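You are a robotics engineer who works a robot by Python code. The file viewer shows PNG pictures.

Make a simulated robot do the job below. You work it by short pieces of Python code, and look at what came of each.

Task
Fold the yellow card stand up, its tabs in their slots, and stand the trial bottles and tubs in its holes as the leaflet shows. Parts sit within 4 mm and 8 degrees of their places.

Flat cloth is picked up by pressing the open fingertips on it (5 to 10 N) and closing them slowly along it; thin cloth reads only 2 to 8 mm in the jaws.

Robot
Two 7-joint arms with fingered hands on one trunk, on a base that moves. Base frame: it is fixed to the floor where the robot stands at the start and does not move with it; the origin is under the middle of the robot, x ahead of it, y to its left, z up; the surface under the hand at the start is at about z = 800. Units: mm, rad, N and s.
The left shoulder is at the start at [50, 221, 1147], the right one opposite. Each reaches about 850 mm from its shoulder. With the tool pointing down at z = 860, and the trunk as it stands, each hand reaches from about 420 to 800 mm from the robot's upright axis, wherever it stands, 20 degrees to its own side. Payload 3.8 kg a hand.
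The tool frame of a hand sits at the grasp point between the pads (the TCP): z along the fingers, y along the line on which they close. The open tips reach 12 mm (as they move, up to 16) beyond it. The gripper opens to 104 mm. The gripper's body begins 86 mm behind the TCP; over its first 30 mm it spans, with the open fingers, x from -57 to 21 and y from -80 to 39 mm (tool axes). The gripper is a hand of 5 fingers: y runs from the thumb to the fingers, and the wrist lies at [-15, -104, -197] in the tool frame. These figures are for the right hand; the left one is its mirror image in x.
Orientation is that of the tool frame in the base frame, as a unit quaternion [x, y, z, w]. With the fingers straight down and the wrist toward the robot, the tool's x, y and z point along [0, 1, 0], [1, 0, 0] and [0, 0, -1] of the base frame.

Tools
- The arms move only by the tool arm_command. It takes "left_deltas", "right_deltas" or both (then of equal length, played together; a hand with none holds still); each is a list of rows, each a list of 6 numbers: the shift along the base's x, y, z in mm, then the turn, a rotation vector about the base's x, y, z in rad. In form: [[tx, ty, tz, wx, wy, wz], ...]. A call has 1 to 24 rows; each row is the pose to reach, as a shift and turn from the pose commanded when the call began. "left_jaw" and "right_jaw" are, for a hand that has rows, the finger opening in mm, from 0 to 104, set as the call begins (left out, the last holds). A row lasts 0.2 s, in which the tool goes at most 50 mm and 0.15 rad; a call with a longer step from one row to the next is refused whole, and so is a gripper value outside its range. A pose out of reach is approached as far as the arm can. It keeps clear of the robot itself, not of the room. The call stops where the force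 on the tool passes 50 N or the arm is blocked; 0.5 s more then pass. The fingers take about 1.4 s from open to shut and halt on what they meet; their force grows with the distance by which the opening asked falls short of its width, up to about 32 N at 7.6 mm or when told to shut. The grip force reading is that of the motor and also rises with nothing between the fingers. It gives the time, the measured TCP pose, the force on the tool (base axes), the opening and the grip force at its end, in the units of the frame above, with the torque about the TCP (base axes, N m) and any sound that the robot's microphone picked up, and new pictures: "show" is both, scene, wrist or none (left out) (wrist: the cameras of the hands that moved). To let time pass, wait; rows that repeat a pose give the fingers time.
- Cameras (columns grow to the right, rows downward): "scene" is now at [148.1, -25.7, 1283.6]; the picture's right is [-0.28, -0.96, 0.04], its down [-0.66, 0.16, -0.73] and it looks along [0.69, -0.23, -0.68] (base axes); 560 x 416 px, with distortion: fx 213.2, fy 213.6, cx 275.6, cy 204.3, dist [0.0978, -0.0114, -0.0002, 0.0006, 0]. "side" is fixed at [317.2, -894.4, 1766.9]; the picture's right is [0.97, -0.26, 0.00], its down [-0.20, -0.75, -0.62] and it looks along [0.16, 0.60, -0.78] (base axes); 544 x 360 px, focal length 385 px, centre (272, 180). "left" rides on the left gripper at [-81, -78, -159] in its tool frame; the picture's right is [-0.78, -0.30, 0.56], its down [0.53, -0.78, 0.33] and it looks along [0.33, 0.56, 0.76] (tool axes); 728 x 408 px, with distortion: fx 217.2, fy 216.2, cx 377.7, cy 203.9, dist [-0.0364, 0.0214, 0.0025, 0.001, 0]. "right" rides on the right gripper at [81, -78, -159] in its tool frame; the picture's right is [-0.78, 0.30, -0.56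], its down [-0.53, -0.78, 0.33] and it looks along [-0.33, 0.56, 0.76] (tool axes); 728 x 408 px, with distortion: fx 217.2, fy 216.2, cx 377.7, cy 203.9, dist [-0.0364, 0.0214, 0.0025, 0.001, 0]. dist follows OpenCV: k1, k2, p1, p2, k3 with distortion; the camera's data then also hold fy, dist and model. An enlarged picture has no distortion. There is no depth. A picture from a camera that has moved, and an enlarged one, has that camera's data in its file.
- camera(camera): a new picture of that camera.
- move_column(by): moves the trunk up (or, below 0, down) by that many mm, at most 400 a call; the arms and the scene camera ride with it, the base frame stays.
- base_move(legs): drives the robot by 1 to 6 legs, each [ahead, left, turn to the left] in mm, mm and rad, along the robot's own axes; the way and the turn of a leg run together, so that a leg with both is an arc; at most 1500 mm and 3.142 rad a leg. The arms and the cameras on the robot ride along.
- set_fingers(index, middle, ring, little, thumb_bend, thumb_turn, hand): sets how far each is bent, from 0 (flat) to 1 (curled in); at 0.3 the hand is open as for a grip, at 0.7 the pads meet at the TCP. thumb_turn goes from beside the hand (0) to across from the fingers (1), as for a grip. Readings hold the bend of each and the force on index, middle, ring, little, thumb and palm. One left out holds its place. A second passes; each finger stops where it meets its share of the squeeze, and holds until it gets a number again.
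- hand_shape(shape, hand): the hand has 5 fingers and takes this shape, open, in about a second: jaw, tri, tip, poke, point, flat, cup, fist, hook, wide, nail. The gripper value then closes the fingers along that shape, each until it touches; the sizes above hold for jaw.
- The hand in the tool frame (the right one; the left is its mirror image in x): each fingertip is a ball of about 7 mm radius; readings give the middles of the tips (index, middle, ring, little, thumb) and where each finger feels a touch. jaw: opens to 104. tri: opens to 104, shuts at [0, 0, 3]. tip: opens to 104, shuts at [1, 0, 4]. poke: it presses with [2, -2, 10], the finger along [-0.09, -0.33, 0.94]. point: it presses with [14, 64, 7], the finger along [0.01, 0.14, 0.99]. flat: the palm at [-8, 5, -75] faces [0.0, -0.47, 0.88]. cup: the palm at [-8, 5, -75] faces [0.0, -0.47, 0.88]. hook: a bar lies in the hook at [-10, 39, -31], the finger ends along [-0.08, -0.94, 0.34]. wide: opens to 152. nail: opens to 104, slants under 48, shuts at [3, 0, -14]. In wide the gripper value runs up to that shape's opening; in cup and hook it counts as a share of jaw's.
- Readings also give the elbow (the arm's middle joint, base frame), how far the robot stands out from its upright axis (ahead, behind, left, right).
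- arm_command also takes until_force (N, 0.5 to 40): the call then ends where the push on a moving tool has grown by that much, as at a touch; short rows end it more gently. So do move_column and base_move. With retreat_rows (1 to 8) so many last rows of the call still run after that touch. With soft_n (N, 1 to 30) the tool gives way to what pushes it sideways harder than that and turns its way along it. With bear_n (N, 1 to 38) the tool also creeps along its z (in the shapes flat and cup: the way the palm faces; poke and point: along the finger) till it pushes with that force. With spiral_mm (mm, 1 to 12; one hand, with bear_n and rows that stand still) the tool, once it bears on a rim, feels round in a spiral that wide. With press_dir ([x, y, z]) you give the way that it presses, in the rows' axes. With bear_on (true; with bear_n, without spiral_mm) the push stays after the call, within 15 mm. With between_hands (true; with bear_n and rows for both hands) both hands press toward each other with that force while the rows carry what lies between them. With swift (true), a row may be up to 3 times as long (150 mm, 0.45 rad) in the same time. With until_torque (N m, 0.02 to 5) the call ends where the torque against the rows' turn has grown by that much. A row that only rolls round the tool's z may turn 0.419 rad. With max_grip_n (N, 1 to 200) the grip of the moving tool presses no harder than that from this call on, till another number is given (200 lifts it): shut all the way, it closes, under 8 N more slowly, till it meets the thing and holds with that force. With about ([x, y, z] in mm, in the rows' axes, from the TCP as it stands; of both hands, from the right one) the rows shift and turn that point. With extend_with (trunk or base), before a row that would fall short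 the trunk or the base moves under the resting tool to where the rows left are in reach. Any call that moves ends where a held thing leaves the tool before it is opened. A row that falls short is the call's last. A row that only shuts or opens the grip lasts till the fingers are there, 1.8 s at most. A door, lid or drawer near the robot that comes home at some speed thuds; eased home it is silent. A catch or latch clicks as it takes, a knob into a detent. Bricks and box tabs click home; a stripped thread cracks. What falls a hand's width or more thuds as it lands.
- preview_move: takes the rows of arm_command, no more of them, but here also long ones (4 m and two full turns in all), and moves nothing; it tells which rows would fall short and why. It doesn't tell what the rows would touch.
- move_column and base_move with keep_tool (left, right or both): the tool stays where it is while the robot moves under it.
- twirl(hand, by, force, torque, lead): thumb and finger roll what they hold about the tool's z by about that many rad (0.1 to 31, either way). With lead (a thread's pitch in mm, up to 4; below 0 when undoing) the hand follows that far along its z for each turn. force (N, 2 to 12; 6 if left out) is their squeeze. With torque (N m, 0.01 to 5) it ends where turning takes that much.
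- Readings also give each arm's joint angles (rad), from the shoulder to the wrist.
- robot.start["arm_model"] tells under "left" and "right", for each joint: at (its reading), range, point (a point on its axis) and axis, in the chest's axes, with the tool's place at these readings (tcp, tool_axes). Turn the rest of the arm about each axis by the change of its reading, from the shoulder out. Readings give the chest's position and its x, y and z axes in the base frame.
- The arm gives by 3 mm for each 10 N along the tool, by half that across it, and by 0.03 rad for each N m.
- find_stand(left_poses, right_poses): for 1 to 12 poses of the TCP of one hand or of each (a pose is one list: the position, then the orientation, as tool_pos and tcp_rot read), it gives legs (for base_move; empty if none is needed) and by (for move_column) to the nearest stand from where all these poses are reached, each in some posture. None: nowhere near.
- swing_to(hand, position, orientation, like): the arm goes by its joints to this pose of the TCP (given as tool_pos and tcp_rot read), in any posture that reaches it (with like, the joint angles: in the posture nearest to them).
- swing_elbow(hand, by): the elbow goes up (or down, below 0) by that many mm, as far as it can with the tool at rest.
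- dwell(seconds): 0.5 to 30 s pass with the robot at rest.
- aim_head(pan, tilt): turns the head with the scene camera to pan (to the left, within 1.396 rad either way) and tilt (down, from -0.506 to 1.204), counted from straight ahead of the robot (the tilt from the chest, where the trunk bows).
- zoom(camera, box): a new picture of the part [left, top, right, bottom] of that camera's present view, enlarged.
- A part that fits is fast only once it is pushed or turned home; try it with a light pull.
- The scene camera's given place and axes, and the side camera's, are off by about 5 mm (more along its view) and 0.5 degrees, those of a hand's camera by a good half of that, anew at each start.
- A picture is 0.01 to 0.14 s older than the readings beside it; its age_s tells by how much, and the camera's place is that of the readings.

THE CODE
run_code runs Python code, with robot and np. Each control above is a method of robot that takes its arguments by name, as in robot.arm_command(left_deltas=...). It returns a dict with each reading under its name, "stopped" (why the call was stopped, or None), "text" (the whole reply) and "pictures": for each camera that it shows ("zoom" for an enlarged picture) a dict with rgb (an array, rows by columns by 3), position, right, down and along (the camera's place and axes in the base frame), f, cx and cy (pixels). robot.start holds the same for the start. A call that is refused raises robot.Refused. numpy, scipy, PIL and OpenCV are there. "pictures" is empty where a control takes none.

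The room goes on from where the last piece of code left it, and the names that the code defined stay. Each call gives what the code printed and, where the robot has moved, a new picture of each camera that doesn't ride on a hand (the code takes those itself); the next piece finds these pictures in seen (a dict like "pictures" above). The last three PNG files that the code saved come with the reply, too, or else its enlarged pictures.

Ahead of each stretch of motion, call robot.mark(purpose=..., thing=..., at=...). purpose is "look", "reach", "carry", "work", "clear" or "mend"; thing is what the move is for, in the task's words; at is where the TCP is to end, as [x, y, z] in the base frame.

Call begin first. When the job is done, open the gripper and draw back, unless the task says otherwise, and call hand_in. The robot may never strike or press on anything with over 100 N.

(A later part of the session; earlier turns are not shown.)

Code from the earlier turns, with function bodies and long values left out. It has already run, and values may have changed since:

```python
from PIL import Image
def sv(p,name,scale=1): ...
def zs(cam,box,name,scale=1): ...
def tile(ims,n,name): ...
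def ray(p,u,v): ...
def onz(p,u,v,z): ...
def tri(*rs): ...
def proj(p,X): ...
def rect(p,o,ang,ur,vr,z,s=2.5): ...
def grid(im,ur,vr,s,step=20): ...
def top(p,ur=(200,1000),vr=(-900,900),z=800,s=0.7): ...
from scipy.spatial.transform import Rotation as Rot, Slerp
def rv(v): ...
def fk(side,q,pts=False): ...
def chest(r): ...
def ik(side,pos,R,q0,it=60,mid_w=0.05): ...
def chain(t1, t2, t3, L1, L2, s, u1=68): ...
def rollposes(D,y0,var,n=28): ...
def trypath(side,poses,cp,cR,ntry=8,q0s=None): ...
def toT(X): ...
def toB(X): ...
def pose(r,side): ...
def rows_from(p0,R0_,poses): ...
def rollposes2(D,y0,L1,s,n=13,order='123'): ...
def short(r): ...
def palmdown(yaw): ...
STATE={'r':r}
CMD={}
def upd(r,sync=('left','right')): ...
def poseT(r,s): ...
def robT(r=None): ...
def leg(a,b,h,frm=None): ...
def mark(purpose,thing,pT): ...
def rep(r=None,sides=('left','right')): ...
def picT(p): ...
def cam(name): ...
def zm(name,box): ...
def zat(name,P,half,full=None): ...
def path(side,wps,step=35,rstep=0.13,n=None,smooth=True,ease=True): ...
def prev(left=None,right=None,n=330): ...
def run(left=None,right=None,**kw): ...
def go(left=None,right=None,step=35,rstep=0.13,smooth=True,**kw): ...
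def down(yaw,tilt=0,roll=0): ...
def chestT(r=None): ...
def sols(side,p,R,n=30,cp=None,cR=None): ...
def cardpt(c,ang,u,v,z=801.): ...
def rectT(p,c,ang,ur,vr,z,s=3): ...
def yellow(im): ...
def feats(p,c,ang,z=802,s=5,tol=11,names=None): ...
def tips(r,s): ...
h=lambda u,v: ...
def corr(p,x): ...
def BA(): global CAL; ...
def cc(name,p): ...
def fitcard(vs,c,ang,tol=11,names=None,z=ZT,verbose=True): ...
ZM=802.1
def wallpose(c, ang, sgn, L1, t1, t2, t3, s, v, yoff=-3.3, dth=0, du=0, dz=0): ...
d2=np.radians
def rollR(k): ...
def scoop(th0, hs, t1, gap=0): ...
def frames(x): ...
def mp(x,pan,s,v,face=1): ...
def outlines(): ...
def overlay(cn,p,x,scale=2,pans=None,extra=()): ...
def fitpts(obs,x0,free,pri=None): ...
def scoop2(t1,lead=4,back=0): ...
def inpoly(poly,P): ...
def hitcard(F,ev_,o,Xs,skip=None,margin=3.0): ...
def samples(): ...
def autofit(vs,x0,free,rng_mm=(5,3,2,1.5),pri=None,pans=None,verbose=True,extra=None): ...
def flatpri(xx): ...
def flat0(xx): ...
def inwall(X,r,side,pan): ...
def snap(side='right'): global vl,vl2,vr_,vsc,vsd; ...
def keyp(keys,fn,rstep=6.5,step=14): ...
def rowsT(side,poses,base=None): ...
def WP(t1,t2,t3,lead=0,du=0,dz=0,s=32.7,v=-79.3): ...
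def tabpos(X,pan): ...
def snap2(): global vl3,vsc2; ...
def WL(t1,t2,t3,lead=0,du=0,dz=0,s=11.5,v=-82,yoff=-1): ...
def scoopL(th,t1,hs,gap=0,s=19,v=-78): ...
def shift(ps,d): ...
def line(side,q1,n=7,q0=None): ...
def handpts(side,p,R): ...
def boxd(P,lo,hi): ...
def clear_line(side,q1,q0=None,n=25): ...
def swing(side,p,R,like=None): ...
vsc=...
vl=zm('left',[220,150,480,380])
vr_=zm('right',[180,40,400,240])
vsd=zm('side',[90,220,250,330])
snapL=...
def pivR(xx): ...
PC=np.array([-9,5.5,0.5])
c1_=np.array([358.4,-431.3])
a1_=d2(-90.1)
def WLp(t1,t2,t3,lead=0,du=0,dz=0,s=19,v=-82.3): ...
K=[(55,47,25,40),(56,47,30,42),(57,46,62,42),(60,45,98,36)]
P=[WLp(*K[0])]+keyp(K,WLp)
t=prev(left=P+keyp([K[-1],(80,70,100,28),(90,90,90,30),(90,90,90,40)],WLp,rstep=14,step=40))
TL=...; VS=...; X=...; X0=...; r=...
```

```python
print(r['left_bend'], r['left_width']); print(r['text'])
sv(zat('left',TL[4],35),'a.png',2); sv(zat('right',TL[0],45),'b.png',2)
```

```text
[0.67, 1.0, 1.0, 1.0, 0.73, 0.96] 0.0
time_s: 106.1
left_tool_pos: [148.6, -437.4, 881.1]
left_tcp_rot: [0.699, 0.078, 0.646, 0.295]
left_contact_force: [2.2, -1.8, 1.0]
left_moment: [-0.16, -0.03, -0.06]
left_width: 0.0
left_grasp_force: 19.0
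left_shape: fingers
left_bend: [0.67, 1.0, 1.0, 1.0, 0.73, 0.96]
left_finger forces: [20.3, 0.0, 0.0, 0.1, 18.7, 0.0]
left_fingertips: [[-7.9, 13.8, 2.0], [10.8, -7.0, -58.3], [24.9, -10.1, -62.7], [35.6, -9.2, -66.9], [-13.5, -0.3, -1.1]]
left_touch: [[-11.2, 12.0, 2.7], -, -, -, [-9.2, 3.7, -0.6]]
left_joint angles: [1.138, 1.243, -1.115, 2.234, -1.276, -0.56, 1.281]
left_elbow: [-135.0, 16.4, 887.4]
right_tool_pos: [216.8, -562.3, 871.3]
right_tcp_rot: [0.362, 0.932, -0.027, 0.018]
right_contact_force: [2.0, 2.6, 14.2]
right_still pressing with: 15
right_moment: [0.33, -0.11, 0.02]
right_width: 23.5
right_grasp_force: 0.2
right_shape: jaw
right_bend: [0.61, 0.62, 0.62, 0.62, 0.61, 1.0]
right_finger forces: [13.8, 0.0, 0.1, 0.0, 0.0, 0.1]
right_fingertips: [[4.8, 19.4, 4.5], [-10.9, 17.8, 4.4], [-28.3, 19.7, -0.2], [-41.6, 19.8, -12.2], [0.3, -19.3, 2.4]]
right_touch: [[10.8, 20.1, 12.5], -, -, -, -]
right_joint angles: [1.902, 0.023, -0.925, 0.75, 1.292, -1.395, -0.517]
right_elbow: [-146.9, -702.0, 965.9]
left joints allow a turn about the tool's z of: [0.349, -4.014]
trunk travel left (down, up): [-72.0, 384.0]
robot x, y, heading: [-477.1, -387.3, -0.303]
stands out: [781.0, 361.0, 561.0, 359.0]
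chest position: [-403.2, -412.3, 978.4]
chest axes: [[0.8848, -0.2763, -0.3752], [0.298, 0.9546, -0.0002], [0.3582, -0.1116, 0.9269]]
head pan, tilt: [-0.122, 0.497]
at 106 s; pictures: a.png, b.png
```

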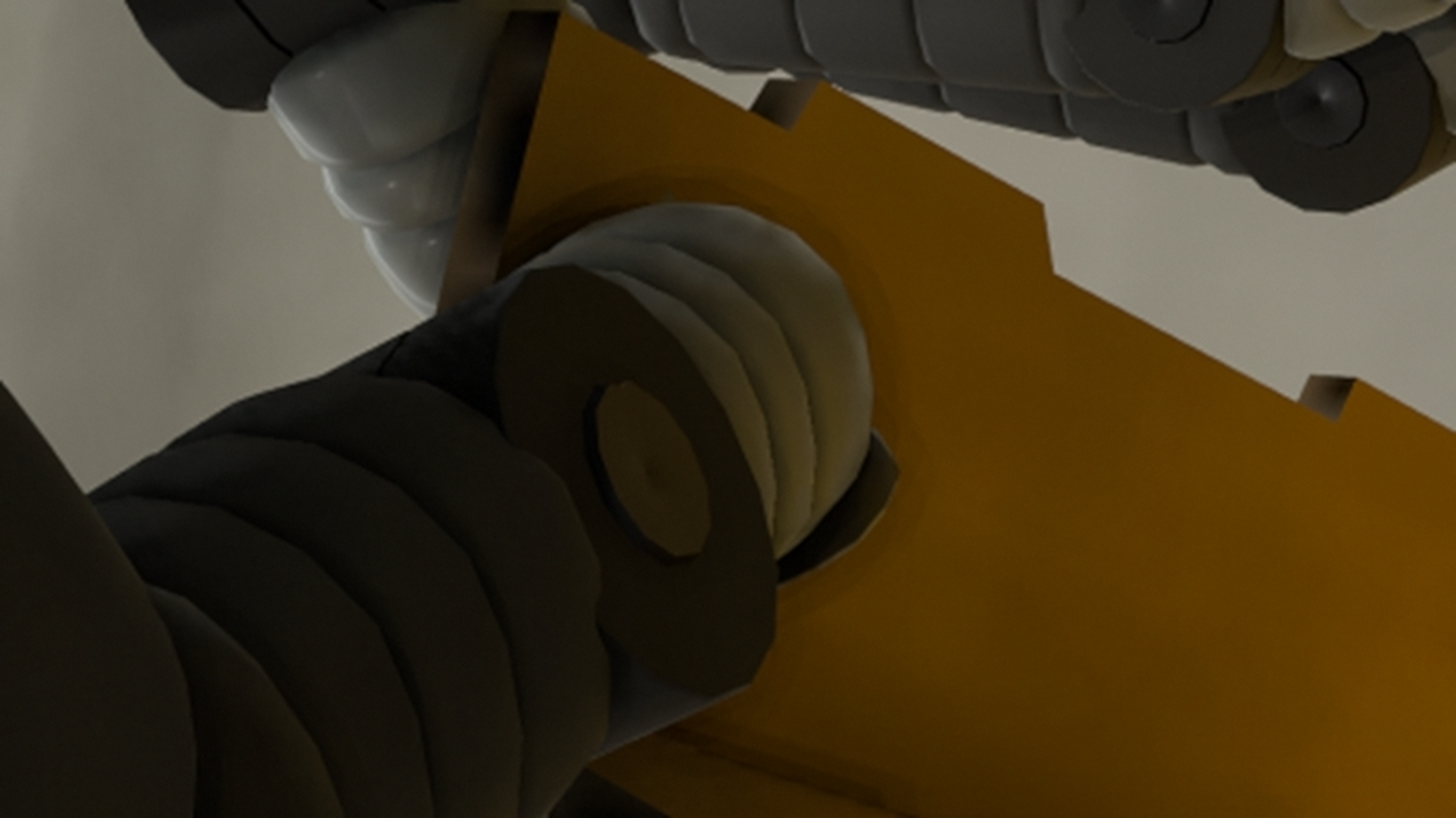

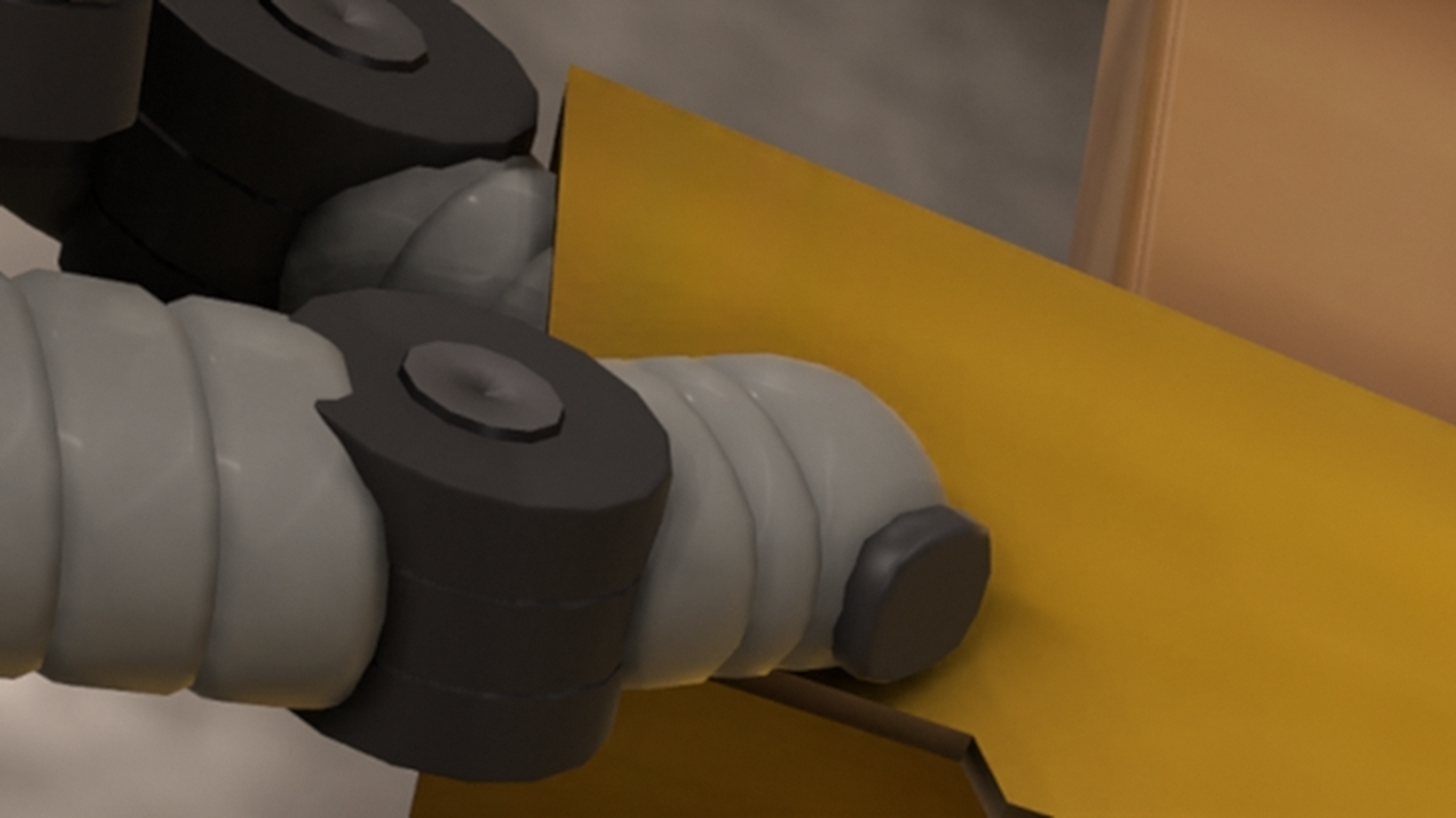

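```python
mark('work','inner wall of the low tier',CMD['left'][0])
r=robot.set_fingers(hand='left',thumb_turn=1.0); STATE['r']=r; rep(r,['left']); print(r['left_fingertips'],r['left_bend'],r.get('left_touch'))
VS=snapL()
X=autofit(VS,X,[0,1,2,3,4,5,6,7,8,9,10],rng_mm=(6,4,3,2),pri=[2,2,1,2,2,2,10,10,15,2,2],extra=pivR); inwall(X,r,'left','L3')
Image.fromarray(overlay('left',vl,X)).save('c.png')
```

```text
t 107.5 stopped None robT [-334.1  -515.68    0.01] chest [-402.9, -412.2, 978.4] [ 0.88 -0.28 -0.38]
  left pT [ 275.99 -369.82  880.8 ] z [ 1. -0.  0.] y [-0.   -0.86  0.52] F [-0.41 -0.34 -2.  ] M [-0.16 -0.05 -0.04] w 0.0 g 24.3 ff [24.0, 0.0, 0.0, 0.0, 25.8, 0.0] 
    q [1.134, 1.244, -1.117, 2.236, -1.278, -0.562, 1.286] elbow [-134.01  -27.35  886.4 ]
[[-7.9, 13.8, 2.0], [10.8, -7.0, -58.3], [24.9, -10.1, -62.7], [35.6, -9.2, -66.9], [-10.7, 0.0, 0.4]] [0.67, 1.0, 1.0, 1.0, 0.73, 0.97] [[-11.2, 10.8, 2.7], None, None, None, [-7.8, 2.5, 0.7]]
{'scene:B': (28, 0.16), 'scene:T2': (11, 0.98), 'scene:T3': (1, 0.13), 'scene:L1': (2, 0.77), 'scene:L3': (30, 0.08), 'right:B': (17, 0.19), 'right:T2': (8, 0.32), 'right:L1': (2, 0.72), 'right:L3': (26, 0.27), 'left:B': (3, 1.06), 'left:T2': (22, 0.64), 'left:T3': (22, 1.04), 'left:L1': (17, 0.12), 'left:L3': (21, 0.34)} shifts [ 0.14  0.3   0.82 -0.95  0.48 -0.26]
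fit [ 358.06 -430.97  -90.1    91.75   88.67   91.15   52.66   56.22   83.91   -0.51    0.39    0.  ]
s,v,n of TCP,index,middle,ring,little,thumb
 [[6.8, -82.2, -4.2], [22.2, -80.2, -8.0], [-5.7, -140.5, -7.0], [-17.7, -144.9, -15.0], [-24.4, -149.2, -23.4], [14.1, -81.7, 3.6]] tilt 46.46939470789879 -0.12125059440584643
at 108 s; pictures: scene, side, c.png
```

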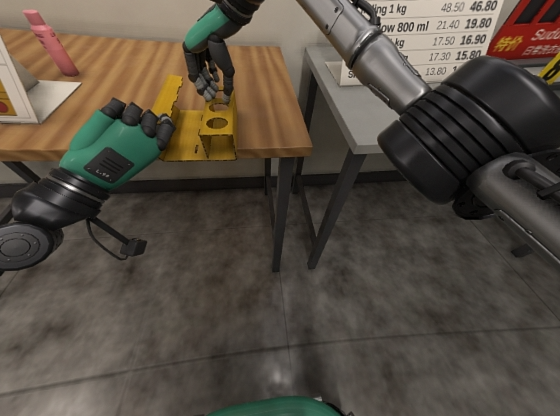

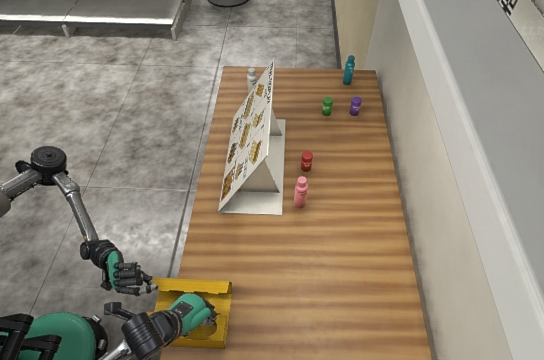

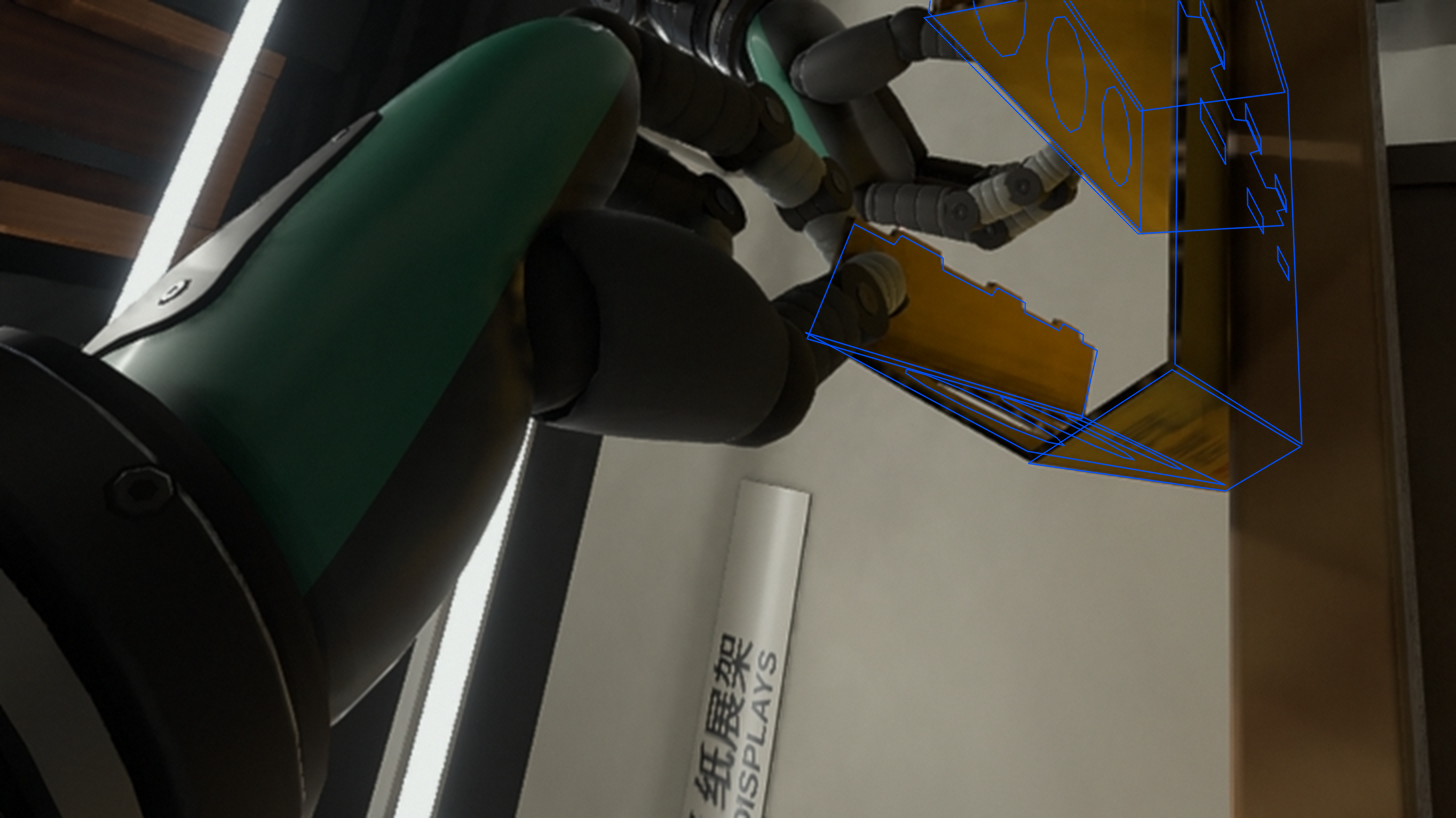

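```python
VS=snapL()
sv(vsc,'a',1); sv(vr_,'b',1); sv(vl,'c',1)
rep()
inwall(X,STATE['r'],'left','L3'); tabpos(X,'L3')
print(STATE['r']['text'])
```

```text
Traceback (most recent call last):
  File "code74", line 2, in <module>
    sv(vsc,'a',1); sv(vr_,'b',1); sv(vl,'c',1)
    ~~^^^^^^^^^^^
  File "code1", line 7, in sv
    im.save(name)
    ~~~~~~~^^^^^^
ValueError: unknown file extension:
at 108 s; pictures: 484_zoom.png, 485_zoom.png, 486_zoom.png
```

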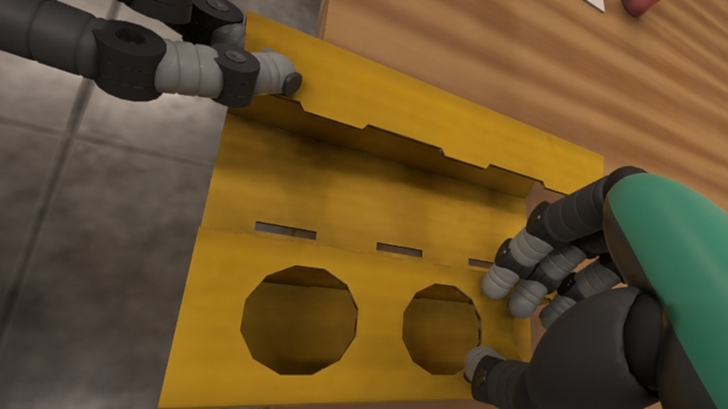

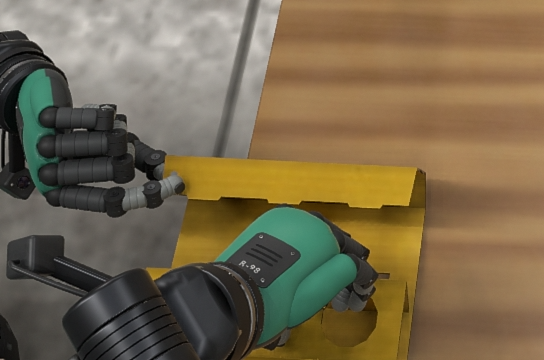

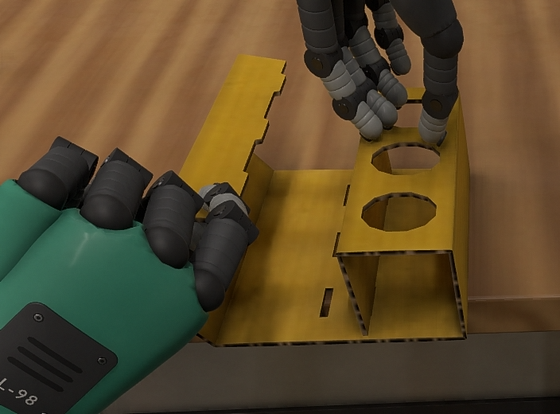

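```python
sv(vl,'c.png',1)
p=cam('scene'); sv(p,'a.png',2)
p=cam('side'); sv(p,'b.png',2)
rep()
inwall(X,STATE['r'],'left','L3'); tabpos(X,'L3')
print(STATE['r']['text'])
```

```text
t 107.5 stopped None robT [-334.1  -515.68    0.01] chest [-402.9, -412.2, 978.4] [ 0.88 -0.28 -0.38]
  left pT [ 275.99 -369.82  880.8 ] z [ 1. -0.  0.] y [-0.   -0.86  0.52] F [-0.41 -0.34 -2.  ] M [-0.16 -0.05 -0.04] w 0.0 g 24.3 ff [24.0, 0.0, 0.0, 0.0, 25.8, 0.0] 
    q [1.134, 1.244, -1.117, 2.236, -1.278, -0.562, 1.286] elbow [-134.01  -27.35  886.4 ]
  right pT [ 380.49 -467.82  870.8 ] z [ 0.03 -0.06 -1.  ] y [ 0.42  0.91 -0.04] F [ 0.97  3.15 12.7 ] M [ 0.31 -0.04 -0.05] w 23.8 g 0.1 ff [12.6, 0.0, 0.1, 0.1, 0.1, 0.0] 
    q [1.902, 0.021, -0.927, 0.75, 1.29, -1.395, -0.517] elbow [  77.22 -713.04  965.9 ]
s,v,n of TCP,index,middle,ring,little,thumb
 [[6.8, -82.2, -4.2], [22.2, -80.2, -8.0], [-5.7, -140.5, -7.0], [-17.7, -144.9, -15.0], [-24.4, -149.2, -23.4], [14.1, -81.7, 3.6]] tilt 46.46939470789879 -0.12125059440584643
tab tip u -37.8, above base top 69.0
time_s: 107.5
left_tool_pos: [148.2, -437.0, 880.8]
left_tcp_rot: [0.701, 0.08, 0.644, 0.295]
left_contact_force: [-0.5, -0.2, -2.0]
left_mean force: [1.15, -0.93, -0.87]
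left_moment: [-0.17, 0.0, -0.04]
left_width: 0.0
left_grasp_force: 24.3
left_shape: fingers
left_bend: [0.67, 1.0, 1.0, 1.0, 0.73, 0.97]
left_finger forces: [24.0, 0.0, 0.0, 0.0, 25.8, 0.0]
left_fingertips: [[-7.9, 13.8, 2.0], [10.8, -7.0, -58.3], [24.9, -10.1, -62.7], [35.6, -9.2, -66.9], [-10.7, 0.0, 0.4]]
left_touch: [[-11.2, 10.8, 2.7], -, -, -, [-7.8, 2.5, 0.7]]
left_joint angles: [1.134, 1.244, -1.117, 2.236, -1.278, -0.562, 1.286]
left_elbow: [-135.9, 15.4, 886.4]
right_tool_pos: [217.3, -562.5, 870.8]
right_tcp_rot: [0.363, 0.931, -0.027, 0.018]
right_contact_force: [1.9, 2.7, 12.7]
right_mean force: [2.44, 2.77, 14.34]
right_still pressing with: 15
right_moment: [0.28, -0.13, -0.05]
right_width: 23.8
right_grasp_force: 0.1
right_shape: jaw
right_bend: [0.62, 0.62, 0.62, 0.62, 0.61, 1.0]
right_finger forces: [12.6, 0.0, 0.1, 0.1, 0.1, 0.0]
right_fingertips: [[6.9, 19.4, 3.3], [-10.9, 17.8, 4.4], [-28.3, 19.7, -0.2], [-41.6, 19.8, -12.2], [0.3, -19.3, 2.4]]
right_touch: [[9.6, 19.1, 10.7], -, -, -, -]
right_joint angles: [1.902, 0.021, -0.927, 0.75, 1.29, -1.395, -0.517]
right_elbow: [-146.9, -702.0, 965.9]
trunk travel left (down, up): [-72.0, 384.0]
robot x, y, heading: [-477.1, -387.2, -0.303]
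stands out: [782.0, 361.0, 561.0, 359.0]
chest position: [-402.9, -412.2, 978.4]
chest axes: [[0.8846, -0.2764, -0.3756], [0.298, 0.9546, -0.0004], [0.3586, -0.1116, 0.9268]]
head pan, tilt: [-0.122, 0.497]
at 108 s; pictures: c.png, a.png, b.png
```

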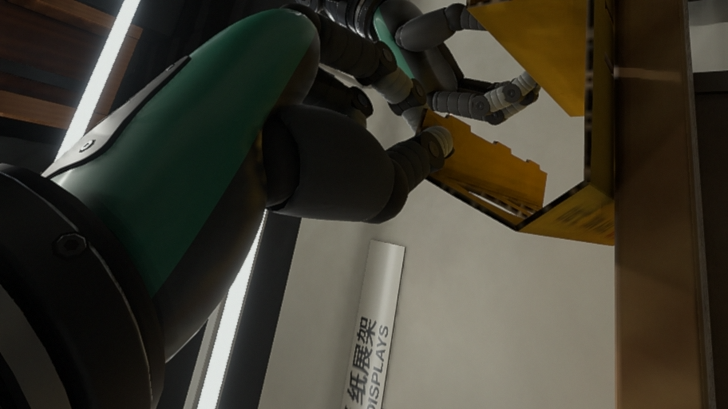

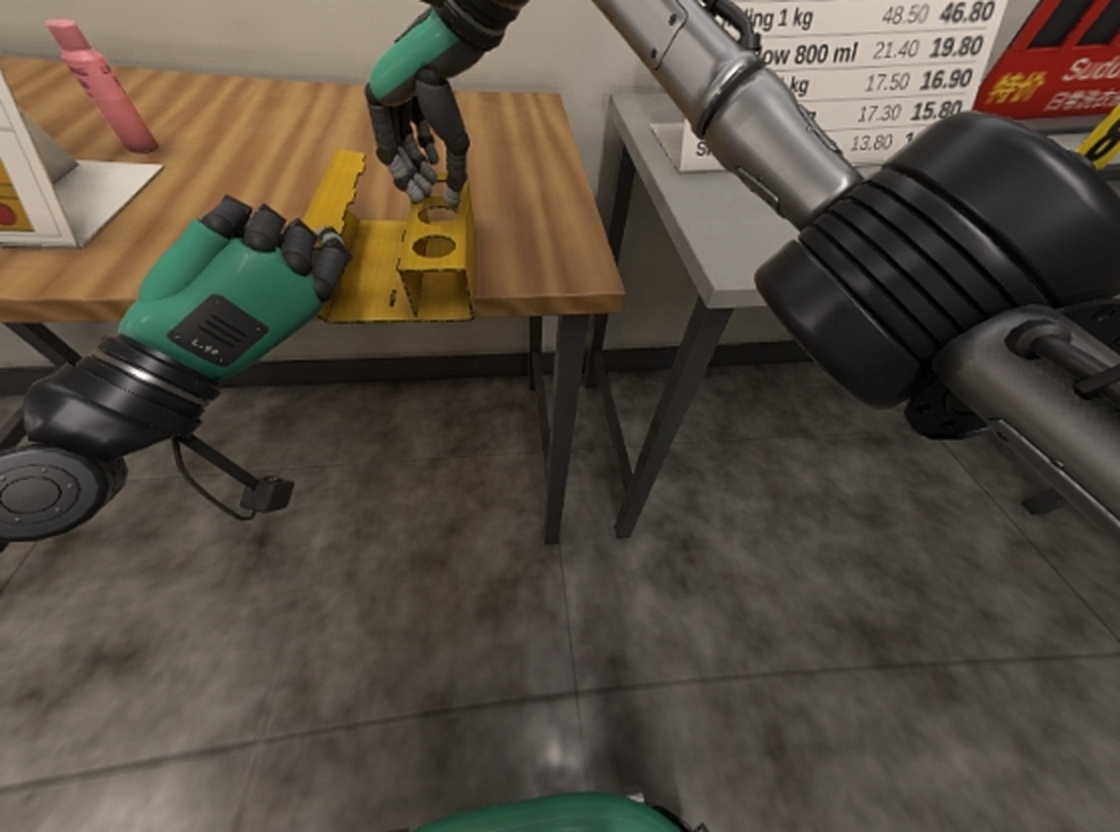

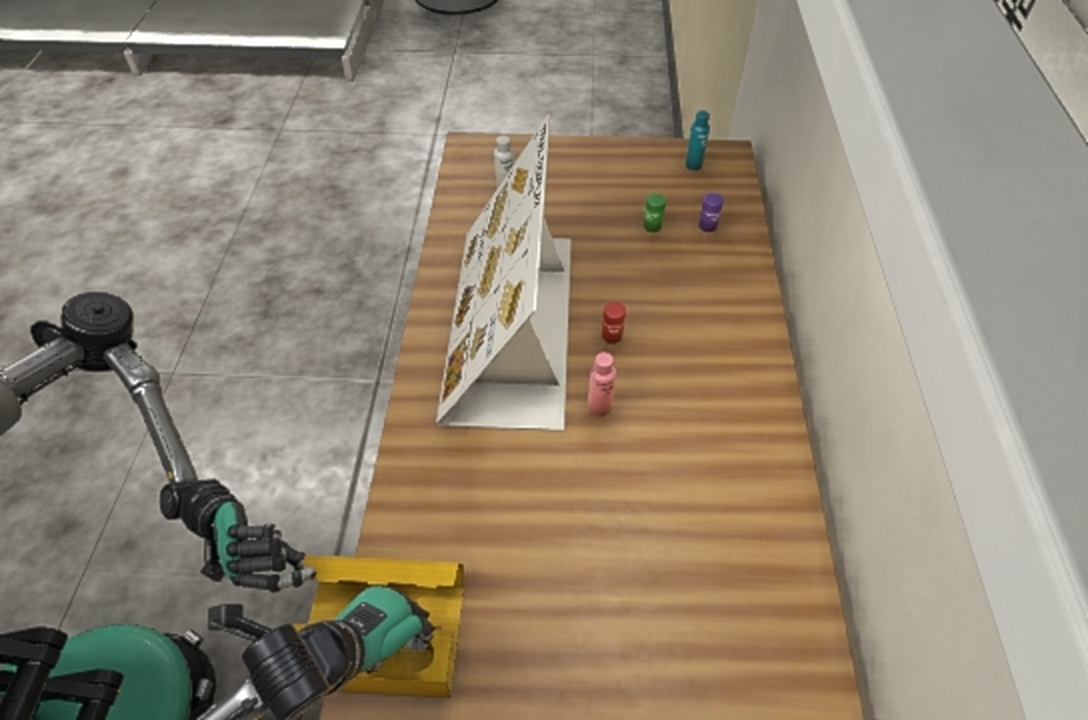

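```python
tp=tips(STATE['r'],'left'); print(tp)
z1=zat('right',tp[0],45); z2=zat('side',tp[0],32); z3=zat('left',tp[0],45)
```

```text
[[ 277.96 -385.72  881.18]
 [ 217.69 -358.14  886.2 ]
 [ 213.26 -348.19  896.65]
 [ 209.03 -343.42  906.26]
 [ 276.41 -375.35  871.64]]
at 108 s; pictures: 490_zoom.png, 492_zoom.png, 494_zoom.png
```

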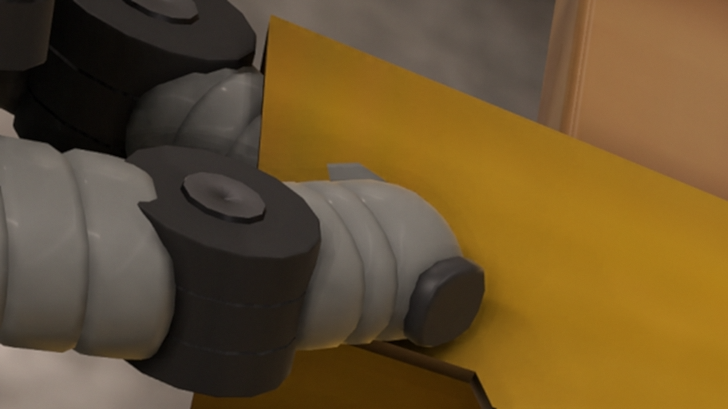

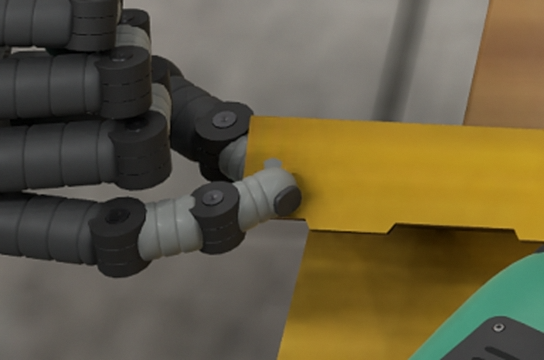

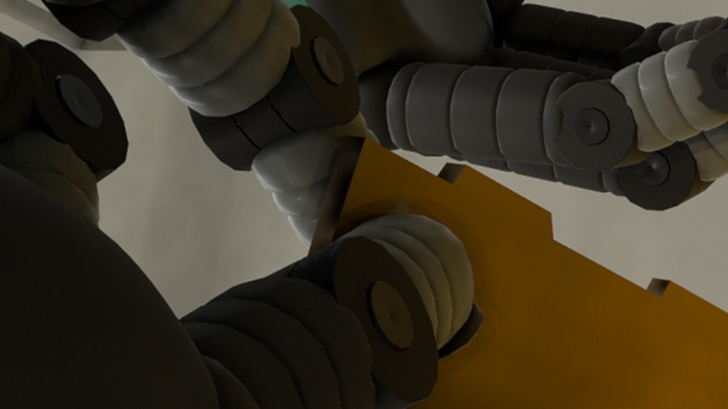

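```python
pL,RL=poseT(STATE['r'],'left')
def t2t(P): return RL.T@(P-pL)
P,e=tri(ray(cc('right',z1),222,195),ray(cc('side',z2),213,199)); print('index DIP cap',t2t(P),e)
P,e=tri(ray(cc('right',z1),445,300),ray(cc('side',z2),288,200)); print('index nail',t2t(P),e)
P,e=tri(ray(cc('right',z1),160,5),ray(cc('side',z2),225,120)); print('thumb cap',t2t(P),e)
o,d=ray(cc('left',z3),328,60); o=t2t(o); d=RL.T@d
for x in (-20,-17,-14): print('index other cap at x',x,o+d*(x-o[0])/d[0])
o,d=ray(cc('left',z3),392,313); o=t2t(o); d=RL.T@d
for x in (-24,-20,-17): print('thumb other cap at x',x,o+d*(x-o[0])/d[0])
```

```text
index DIP cap [ -0.95  25.69 -11.61] [np.float64(0.6832315759264963), np.float64(0.6832315759265245)]
index nail [-7.4  16.04  6.16] [np.float64(0.4200975455179851), np.float64(0.4200975455179813)]
thumb cap [  0.12  -9.19 -19.94] [np.float64(0.027461499336166664), np.float64(0.027461499336237215)]
index other cap at x -20 [-20.    21.91 -12.63]
index other cap at x -17 [-17.    26.74  -5.74]
index other cap at x -14 [-14.    31.56   1.16]
thumb other cap at x -24 [-24.   -15.72 -28.59]
thumb other cap at x -20 [-20.   -11.4  -19.86]
thumb other cap at x -17 [-17.    -8.16 -13.31]
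at 108 s; pictures: none, as the robot has not moved
```

```python
from scipy.optimize import fsolve
PC=np.array([-9.3,6.9,1.2])
def sim(handpath,model,th0=(53,56,84),s=18.1,kp=0.15/46):
    tm=np.array(th0,float); t=tm.copy(); out=[]
    for (u,z,hand) in handpath:
        def M(t):
            m=np.maximum(tm,t)
            if model=='hard': return 0.0021*(t-0.3*m)
            return 0.13-0.0019*(m-t)
        def eq(t):
            a=np.radians(np.cumsum(t)); P4=np.array([68,0.]);P5=P4+30*np.array([np.cos(a[0]),np.sin(a[0])]);P6=P5+56.2*np.array([np.cos(a[1]),np.sin(a[1])]);P=P6+s*np.array([np.cos(a[2]),np.sin(a[2])])
            A=np.array([[1,-(P-Q)[1]/1000,(P-Q)[0]/1000] for Q in (P4,P5,P6)]); w=np.linalg.solve(A,M(t))
            eq.w=w; eq.tip=P6+31*np.array([np.cos(a[2]),np.sin(a[2])])
            return [P[0]-u,P[1]-z,(hand-t.sum())-w[0]/kp]
        t=fsolve(eq,t); eq(t); tm=np.maximum(tm,t); out.append(np.r_[u,z,hand,t,t.sum(),eq.w,eq.tip])
    return np.array(out)
def uz(t1,t2,t3,s=18.1): return chain(d2(t1),d2(t2),d2(t3),30,56.2,s)[:2]
def dens(keys,n=5):
    keys=np.array(keys,float); return np.vstack([keys[:1]]+[np.linspace(a,b,n+1)[1:] for a,b in zip(keys[:-1],keys[1:])])
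np.set_printoptions(linewidth=160)
# present pinch centre in card coordinates
pc=pL+RL@PC; F_,ev_=frames(X); b0,eu_,ez_=F_['B']; print('pinch u,z,v',-(pc-b0)@eu_,pc[2]-ZM,(pc-b0)@ev_, uz(53,56,84))
k0=(*uz(53,56,84),239)
for keys in ([k0,(*uz(85,45,90),262),(17,42,274),(17,24,272),(17,10,268)],[k0,(25,55,260),(18,24,270),(18,10,268)]):
  for m in ('hard','plat'):
    print(m); print(sim(dens(keys,4),m)[::2].round(2))
```

```text
pinch u,z,v 49.80103626017296 74.30967763880574 -80.95410875727144 (np.float64(50.121422241456486), np.float64(73.02559516647644))
hard
[[ 50.12  73.03 239.    54.69  53.74  86.87 195.29   0.14   0.6    1.01  37.68  69.62]
 [ 35.37  67.16 250.5   64.94  56.28  85.26 206.48   0.14   0.11   1.24  23.83  61.41]
 [ 20.62  61.3  262.    79.55  52.53  81.1  213.19   0.16  -1.02   2.21   9.83  54.24]
 [ 18.81  51.65 268.    76.31  64.6   84.68 225.59   0.14  -0.3    0.89   9.79  42.44]
 [ 17.    42.   274.    74.77  75.32  85.73 235.82   0.12   0.18   0.19   9.75  31.33]
 [ 17.    33.   273.    70.86  87.63  83.32 241.8    0.1    0.88  -0.51  10.9   21.63]
 [ 17.    24.   272.    68.71  98.26  79.79 246.75   0.08   1.44  -0.91  11.91  12.15]
 [ 17.    17.   270.    68.07 105.67  75.76 249.5    0.07   1.8   -1.11  12.48   4.92]
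 [ 17.    10.   268.    68.84 111.95  71.07 251.86   0.05   2.04  -1.22  12.98  -2.26]]
plat
[[ 50.12  73.03 239.    55.86  52.16  88.83 196.85   0.14  -0.     0.43  37.78  69.29]
 [ 35.37  67.16 250.5   67.05  53.48  88.82 209.35   0.13  -0.06   0.26  24.13  60.84]
 [ 20.62  61.3  262.    83.24  47.43  87.23 217.89   0.14  -0.44   0.87  10.44  53.38]
 [ 18.81  51.65 268.    79.15  61.01  89.62 229.78   0.12   0.23  -0.19  10.48  41.8 ]
 [ 17.    42.   274.    76.03  73.84  87.97 237.84   0.12   0.4   -0.3   10.13  31.08]
 [ 17.    33.   273.    70.7   87.8   83.04 241.54   0.1    0.67  -0.5   10.85  21.66]
 [ 17.    24.   272.    67.47  99.52  77.7  244.69   0.09   0.83  -0.61  11.48  12.34]
 [ 17.    17.   270.    66.06 107.67  72.45 246.18   0.08   0.89  -0.68  11.79   5.2 ]
 [ 17.    10.   268.    66.14 114.6   66.71 247.45   0.07   0.85  -0.76  12.05  -1.91]]
hard
[[ 50.12  73.03 239.    54.69  53.74  86.87 195.29   0.14   0.6    1.01  37.68  69.62]
 [ 37.56  64.01 249.5   58.84  63.74  87.28 209.87   0.13   0.5    0.36  26.37  57.59]
 [ 25.    55.   260.    68.23  67.81  84.92 220.97   0.13   0.15   0.43  15.26  46.54]
 [ 21.5   39.5  265.    64.13  86.83  83.76 234.72   0.1    1.    -0.69  14.05  28.97]
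 [ 18.    24.   270.    66.14 100.44  79.04 245.62   0.08   1.44  -1.02  12.67  12.25]
 [ 18.    17.   269.    65.7  107.62  75.54 248.86   0.07   1.78  -1.19  13.35   4.97]
 [ 18.    10.   268.    66.68 113.69  71.35 251.71   0.05   1.99  -1.28  13.95  -2.25]]
plat
[[ 50.12  73.03 239.    55.86  52.16  88.83 196.85   0.14  -0.     0.43  37.78  69.29]
 [ 37.56  64.01 249.5   59.22  63.27  87.94 210.43   0.13  -0.02  -0.04  26.44  57.48]
 [ 25.    55.   260.    68.96  66.91  86.22 222.09   0.12  -0.04  -0.1   15.43  46.35]
 [ 21.5   39.5  265.    62.65  88.45  81.14 232.24   0.11   0.23  -0.43  13.6   29.3 ]
 [ 18.    24.   270.    63.29 103.32  74.26 240.87   0.09   0.13  -0.55  11.72  12.73]
 [ 18.    17.   269.    62.05 111.2   69.63 242.87   0.09   0.14  -0.68  12.12   5.52]
 [ 18.    10.   268.    62.3  117.9   64.46 244.67   0.08   0.04  -0.83  12.48  -1.66]]
at 108 s; pictures: none, as the robot has not moved
```

```python
def HP(u,z,hand,v=-81.0,yaw=0,pit=0):
    ang=a1_; eu=-np.array([np.cos(ang),np.sin(ang),0]); ev=np.array([-np.sin(ang),np.cos(ang),0]); ez=np.array([0,0,1.])
    th=d2(hand); y=-(-np.sin(th)*eu+np.cos(th)*ez); R=np.c_[np.cross(y,ev),y,ev]
    R=rv([0,0,d2(yaw)])@rv(eu*d2(pit))@R
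    p=np.array([c1_[0],c1_[1],ZM])+u*eu+z*ez+v*ev
    return p-R@PC,R
print(CMD['left'][0], HP(49.5,74.3,239)[0], Rot.from_matrix(HP(49.5,74.3,239)[1]@CMD['left'][1].T).magnitude())
keys=[(49.5,74.3,239),(33,68,252),(23,57,263),(17.5,42,272),(17.5,22,273)]
L=keyp(keys,HP,rstep=5,step=8)
print(len(L)); pv=prev(left=L); print(pv)
if pv=='ok':
    mark('work','low tier of the card stand',L[-1][0])
    r=run(left=L); rep(r); print(r['left_fingertips'],r['left_bend'],r.get('right_still pressing with'))
    VS=snapL()
```

```text
[ 275.71 -370.84  879.82] [ 276.31 -370.95  880.82] 0.0
11
ok
t 110.3 stopped None robT [-334.07 -515.78    0.01] chest [-404.2, -410.6, 979.6] [ 0.89 -0.28 -0.37]
  left pT [ 273.87 -406.99  835.3 ] z [ 1.   -0.01  0.  ] y [-0.01 -1.   -0.05] F [-1.57  1.28  0.3 ] M [-0.1 -0.  -0.1] w 0.0 g 23.1 ff [22.5, 0.1, 0.0, 0.0, 23.9, 0.1] 
    q [1.463, 1.196, -1.414, 2.262, -0.525, -0.419, 0.183] elbow [-102.91  -34.7   905.  ]
  right pT [ 380.47 -470.03  871.1 ] z [ 0.03 -0.06 -1.  ] y [ 0.41  0.91 -0.04] F [ 1.22 -1.5  15.3 ] M [ 0.32  0.03 -0.03] w 22.9 g 0.1 ff [14.7, 0.0, 0.0, 0.0, 0.0, 0.1] 
    q [1.902, 0.023, -0.927, 0.749, 1.29, -1.396, -0.52] elbow [  78.63 -714.79  964.2 ]
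[[-7.9, 13.8, 2.0], [10.8, -7.0, -58.3], [24.9, -10.1, -62.7], [35.6, -9.2, -66.9], [-6.7, 1.2, -1.1]] [0.66, 1.0, 1.0, 1.0, 0.73, 0.99] 15
at 110 s; pictures: scene, side, 498_zoom.png, 499_zoom.png, 500_zoom.png
```

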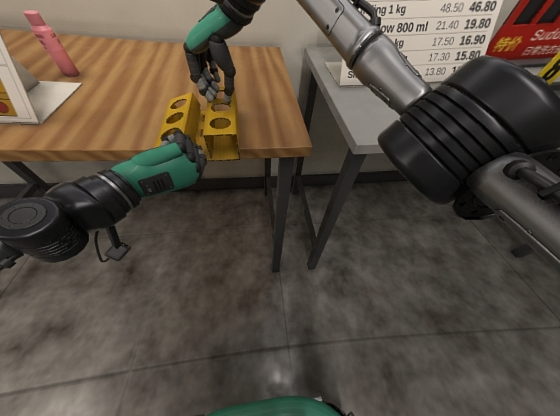

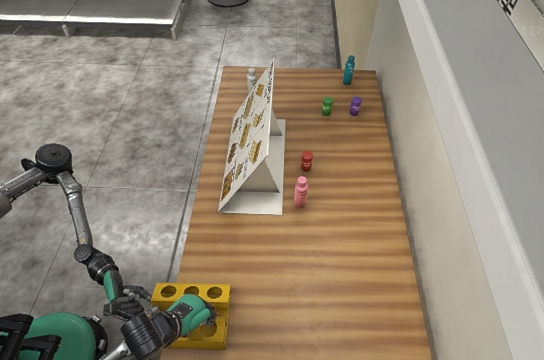

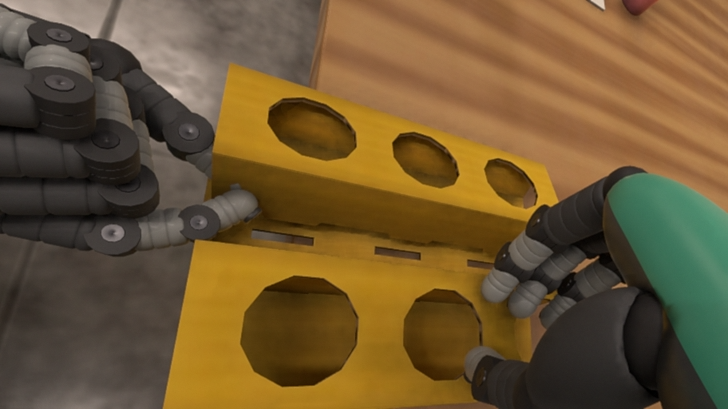

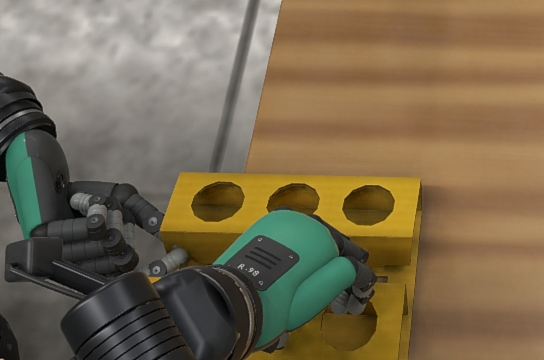

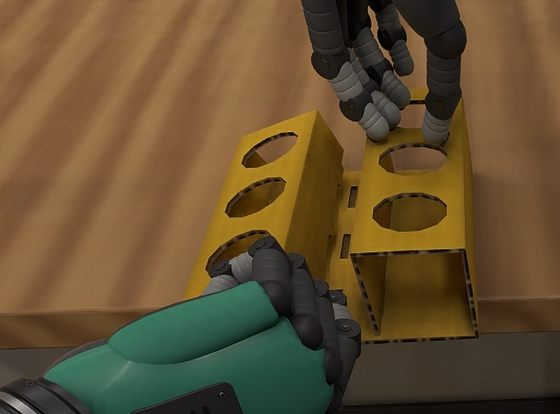

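```python
X0=X.copy(); X0[6:9]=[63,98,85]; X0[1]-=2; X0[2]-=1
X=autofit(VS,X0,[0,1,2,3,4,5,6,7,8,9,10],rng_mm=(8,6,4,3,2),pri=[3,3,2,2,2,2,10,10,15,2,2],extra=pivR)
inwall(X,STATE['r'],'left','L3'); tabpos(X,'L3')
for n,p in VS: Image.fromarray(overlay(n,p,X)).save('o_'+n+'.png')
```

```text
{'scene:B': (29, 0.25), 'scene:T2': (16, 0.78), 'scene:T3': (1, 0.07), 'scene:L1': (23, 0.84), 'scene:L2': (36, 0.9), 'scene:L3': (5, 0.15), 'right:B': (6, 0.33), 'right:T2': (4, 0.52), 'right:L1': (10, 0.95), 'right:L2': (34, 0.21), 'right:L3': (1, 0.23), 'left:B': (1, 0.42), 'left:T1': (2, 1.79), 'left:T2': (3, 0.55), 'left:L2': (20, 0.18)} shifts [-0.13  0.5   0.78 -0.52  0.23 -1.17]
fit [ 358.1  -435.66  -88.55   92.48   87.82   91.48   54.35  107.48   82.11    0.08   -0.1     0.  ]
s,v,n of TCP,index,middle,ring,little,thumb
 [[8.5, -83.5, 2.8], [22.1, -81.9, -5.5], [-5.1, -141.6, 5.3], [-19.0, -145.9, 1.2], [-28.0, -150.1, -4.6], [14.9, -84.6, 5.0]] tilt 28.988443213390376 -1.7546405178128872
tab tip u -18.5, above base top 12.9
at 110 s; pictures: o_scene.png, o_right.png, o_left.png
```

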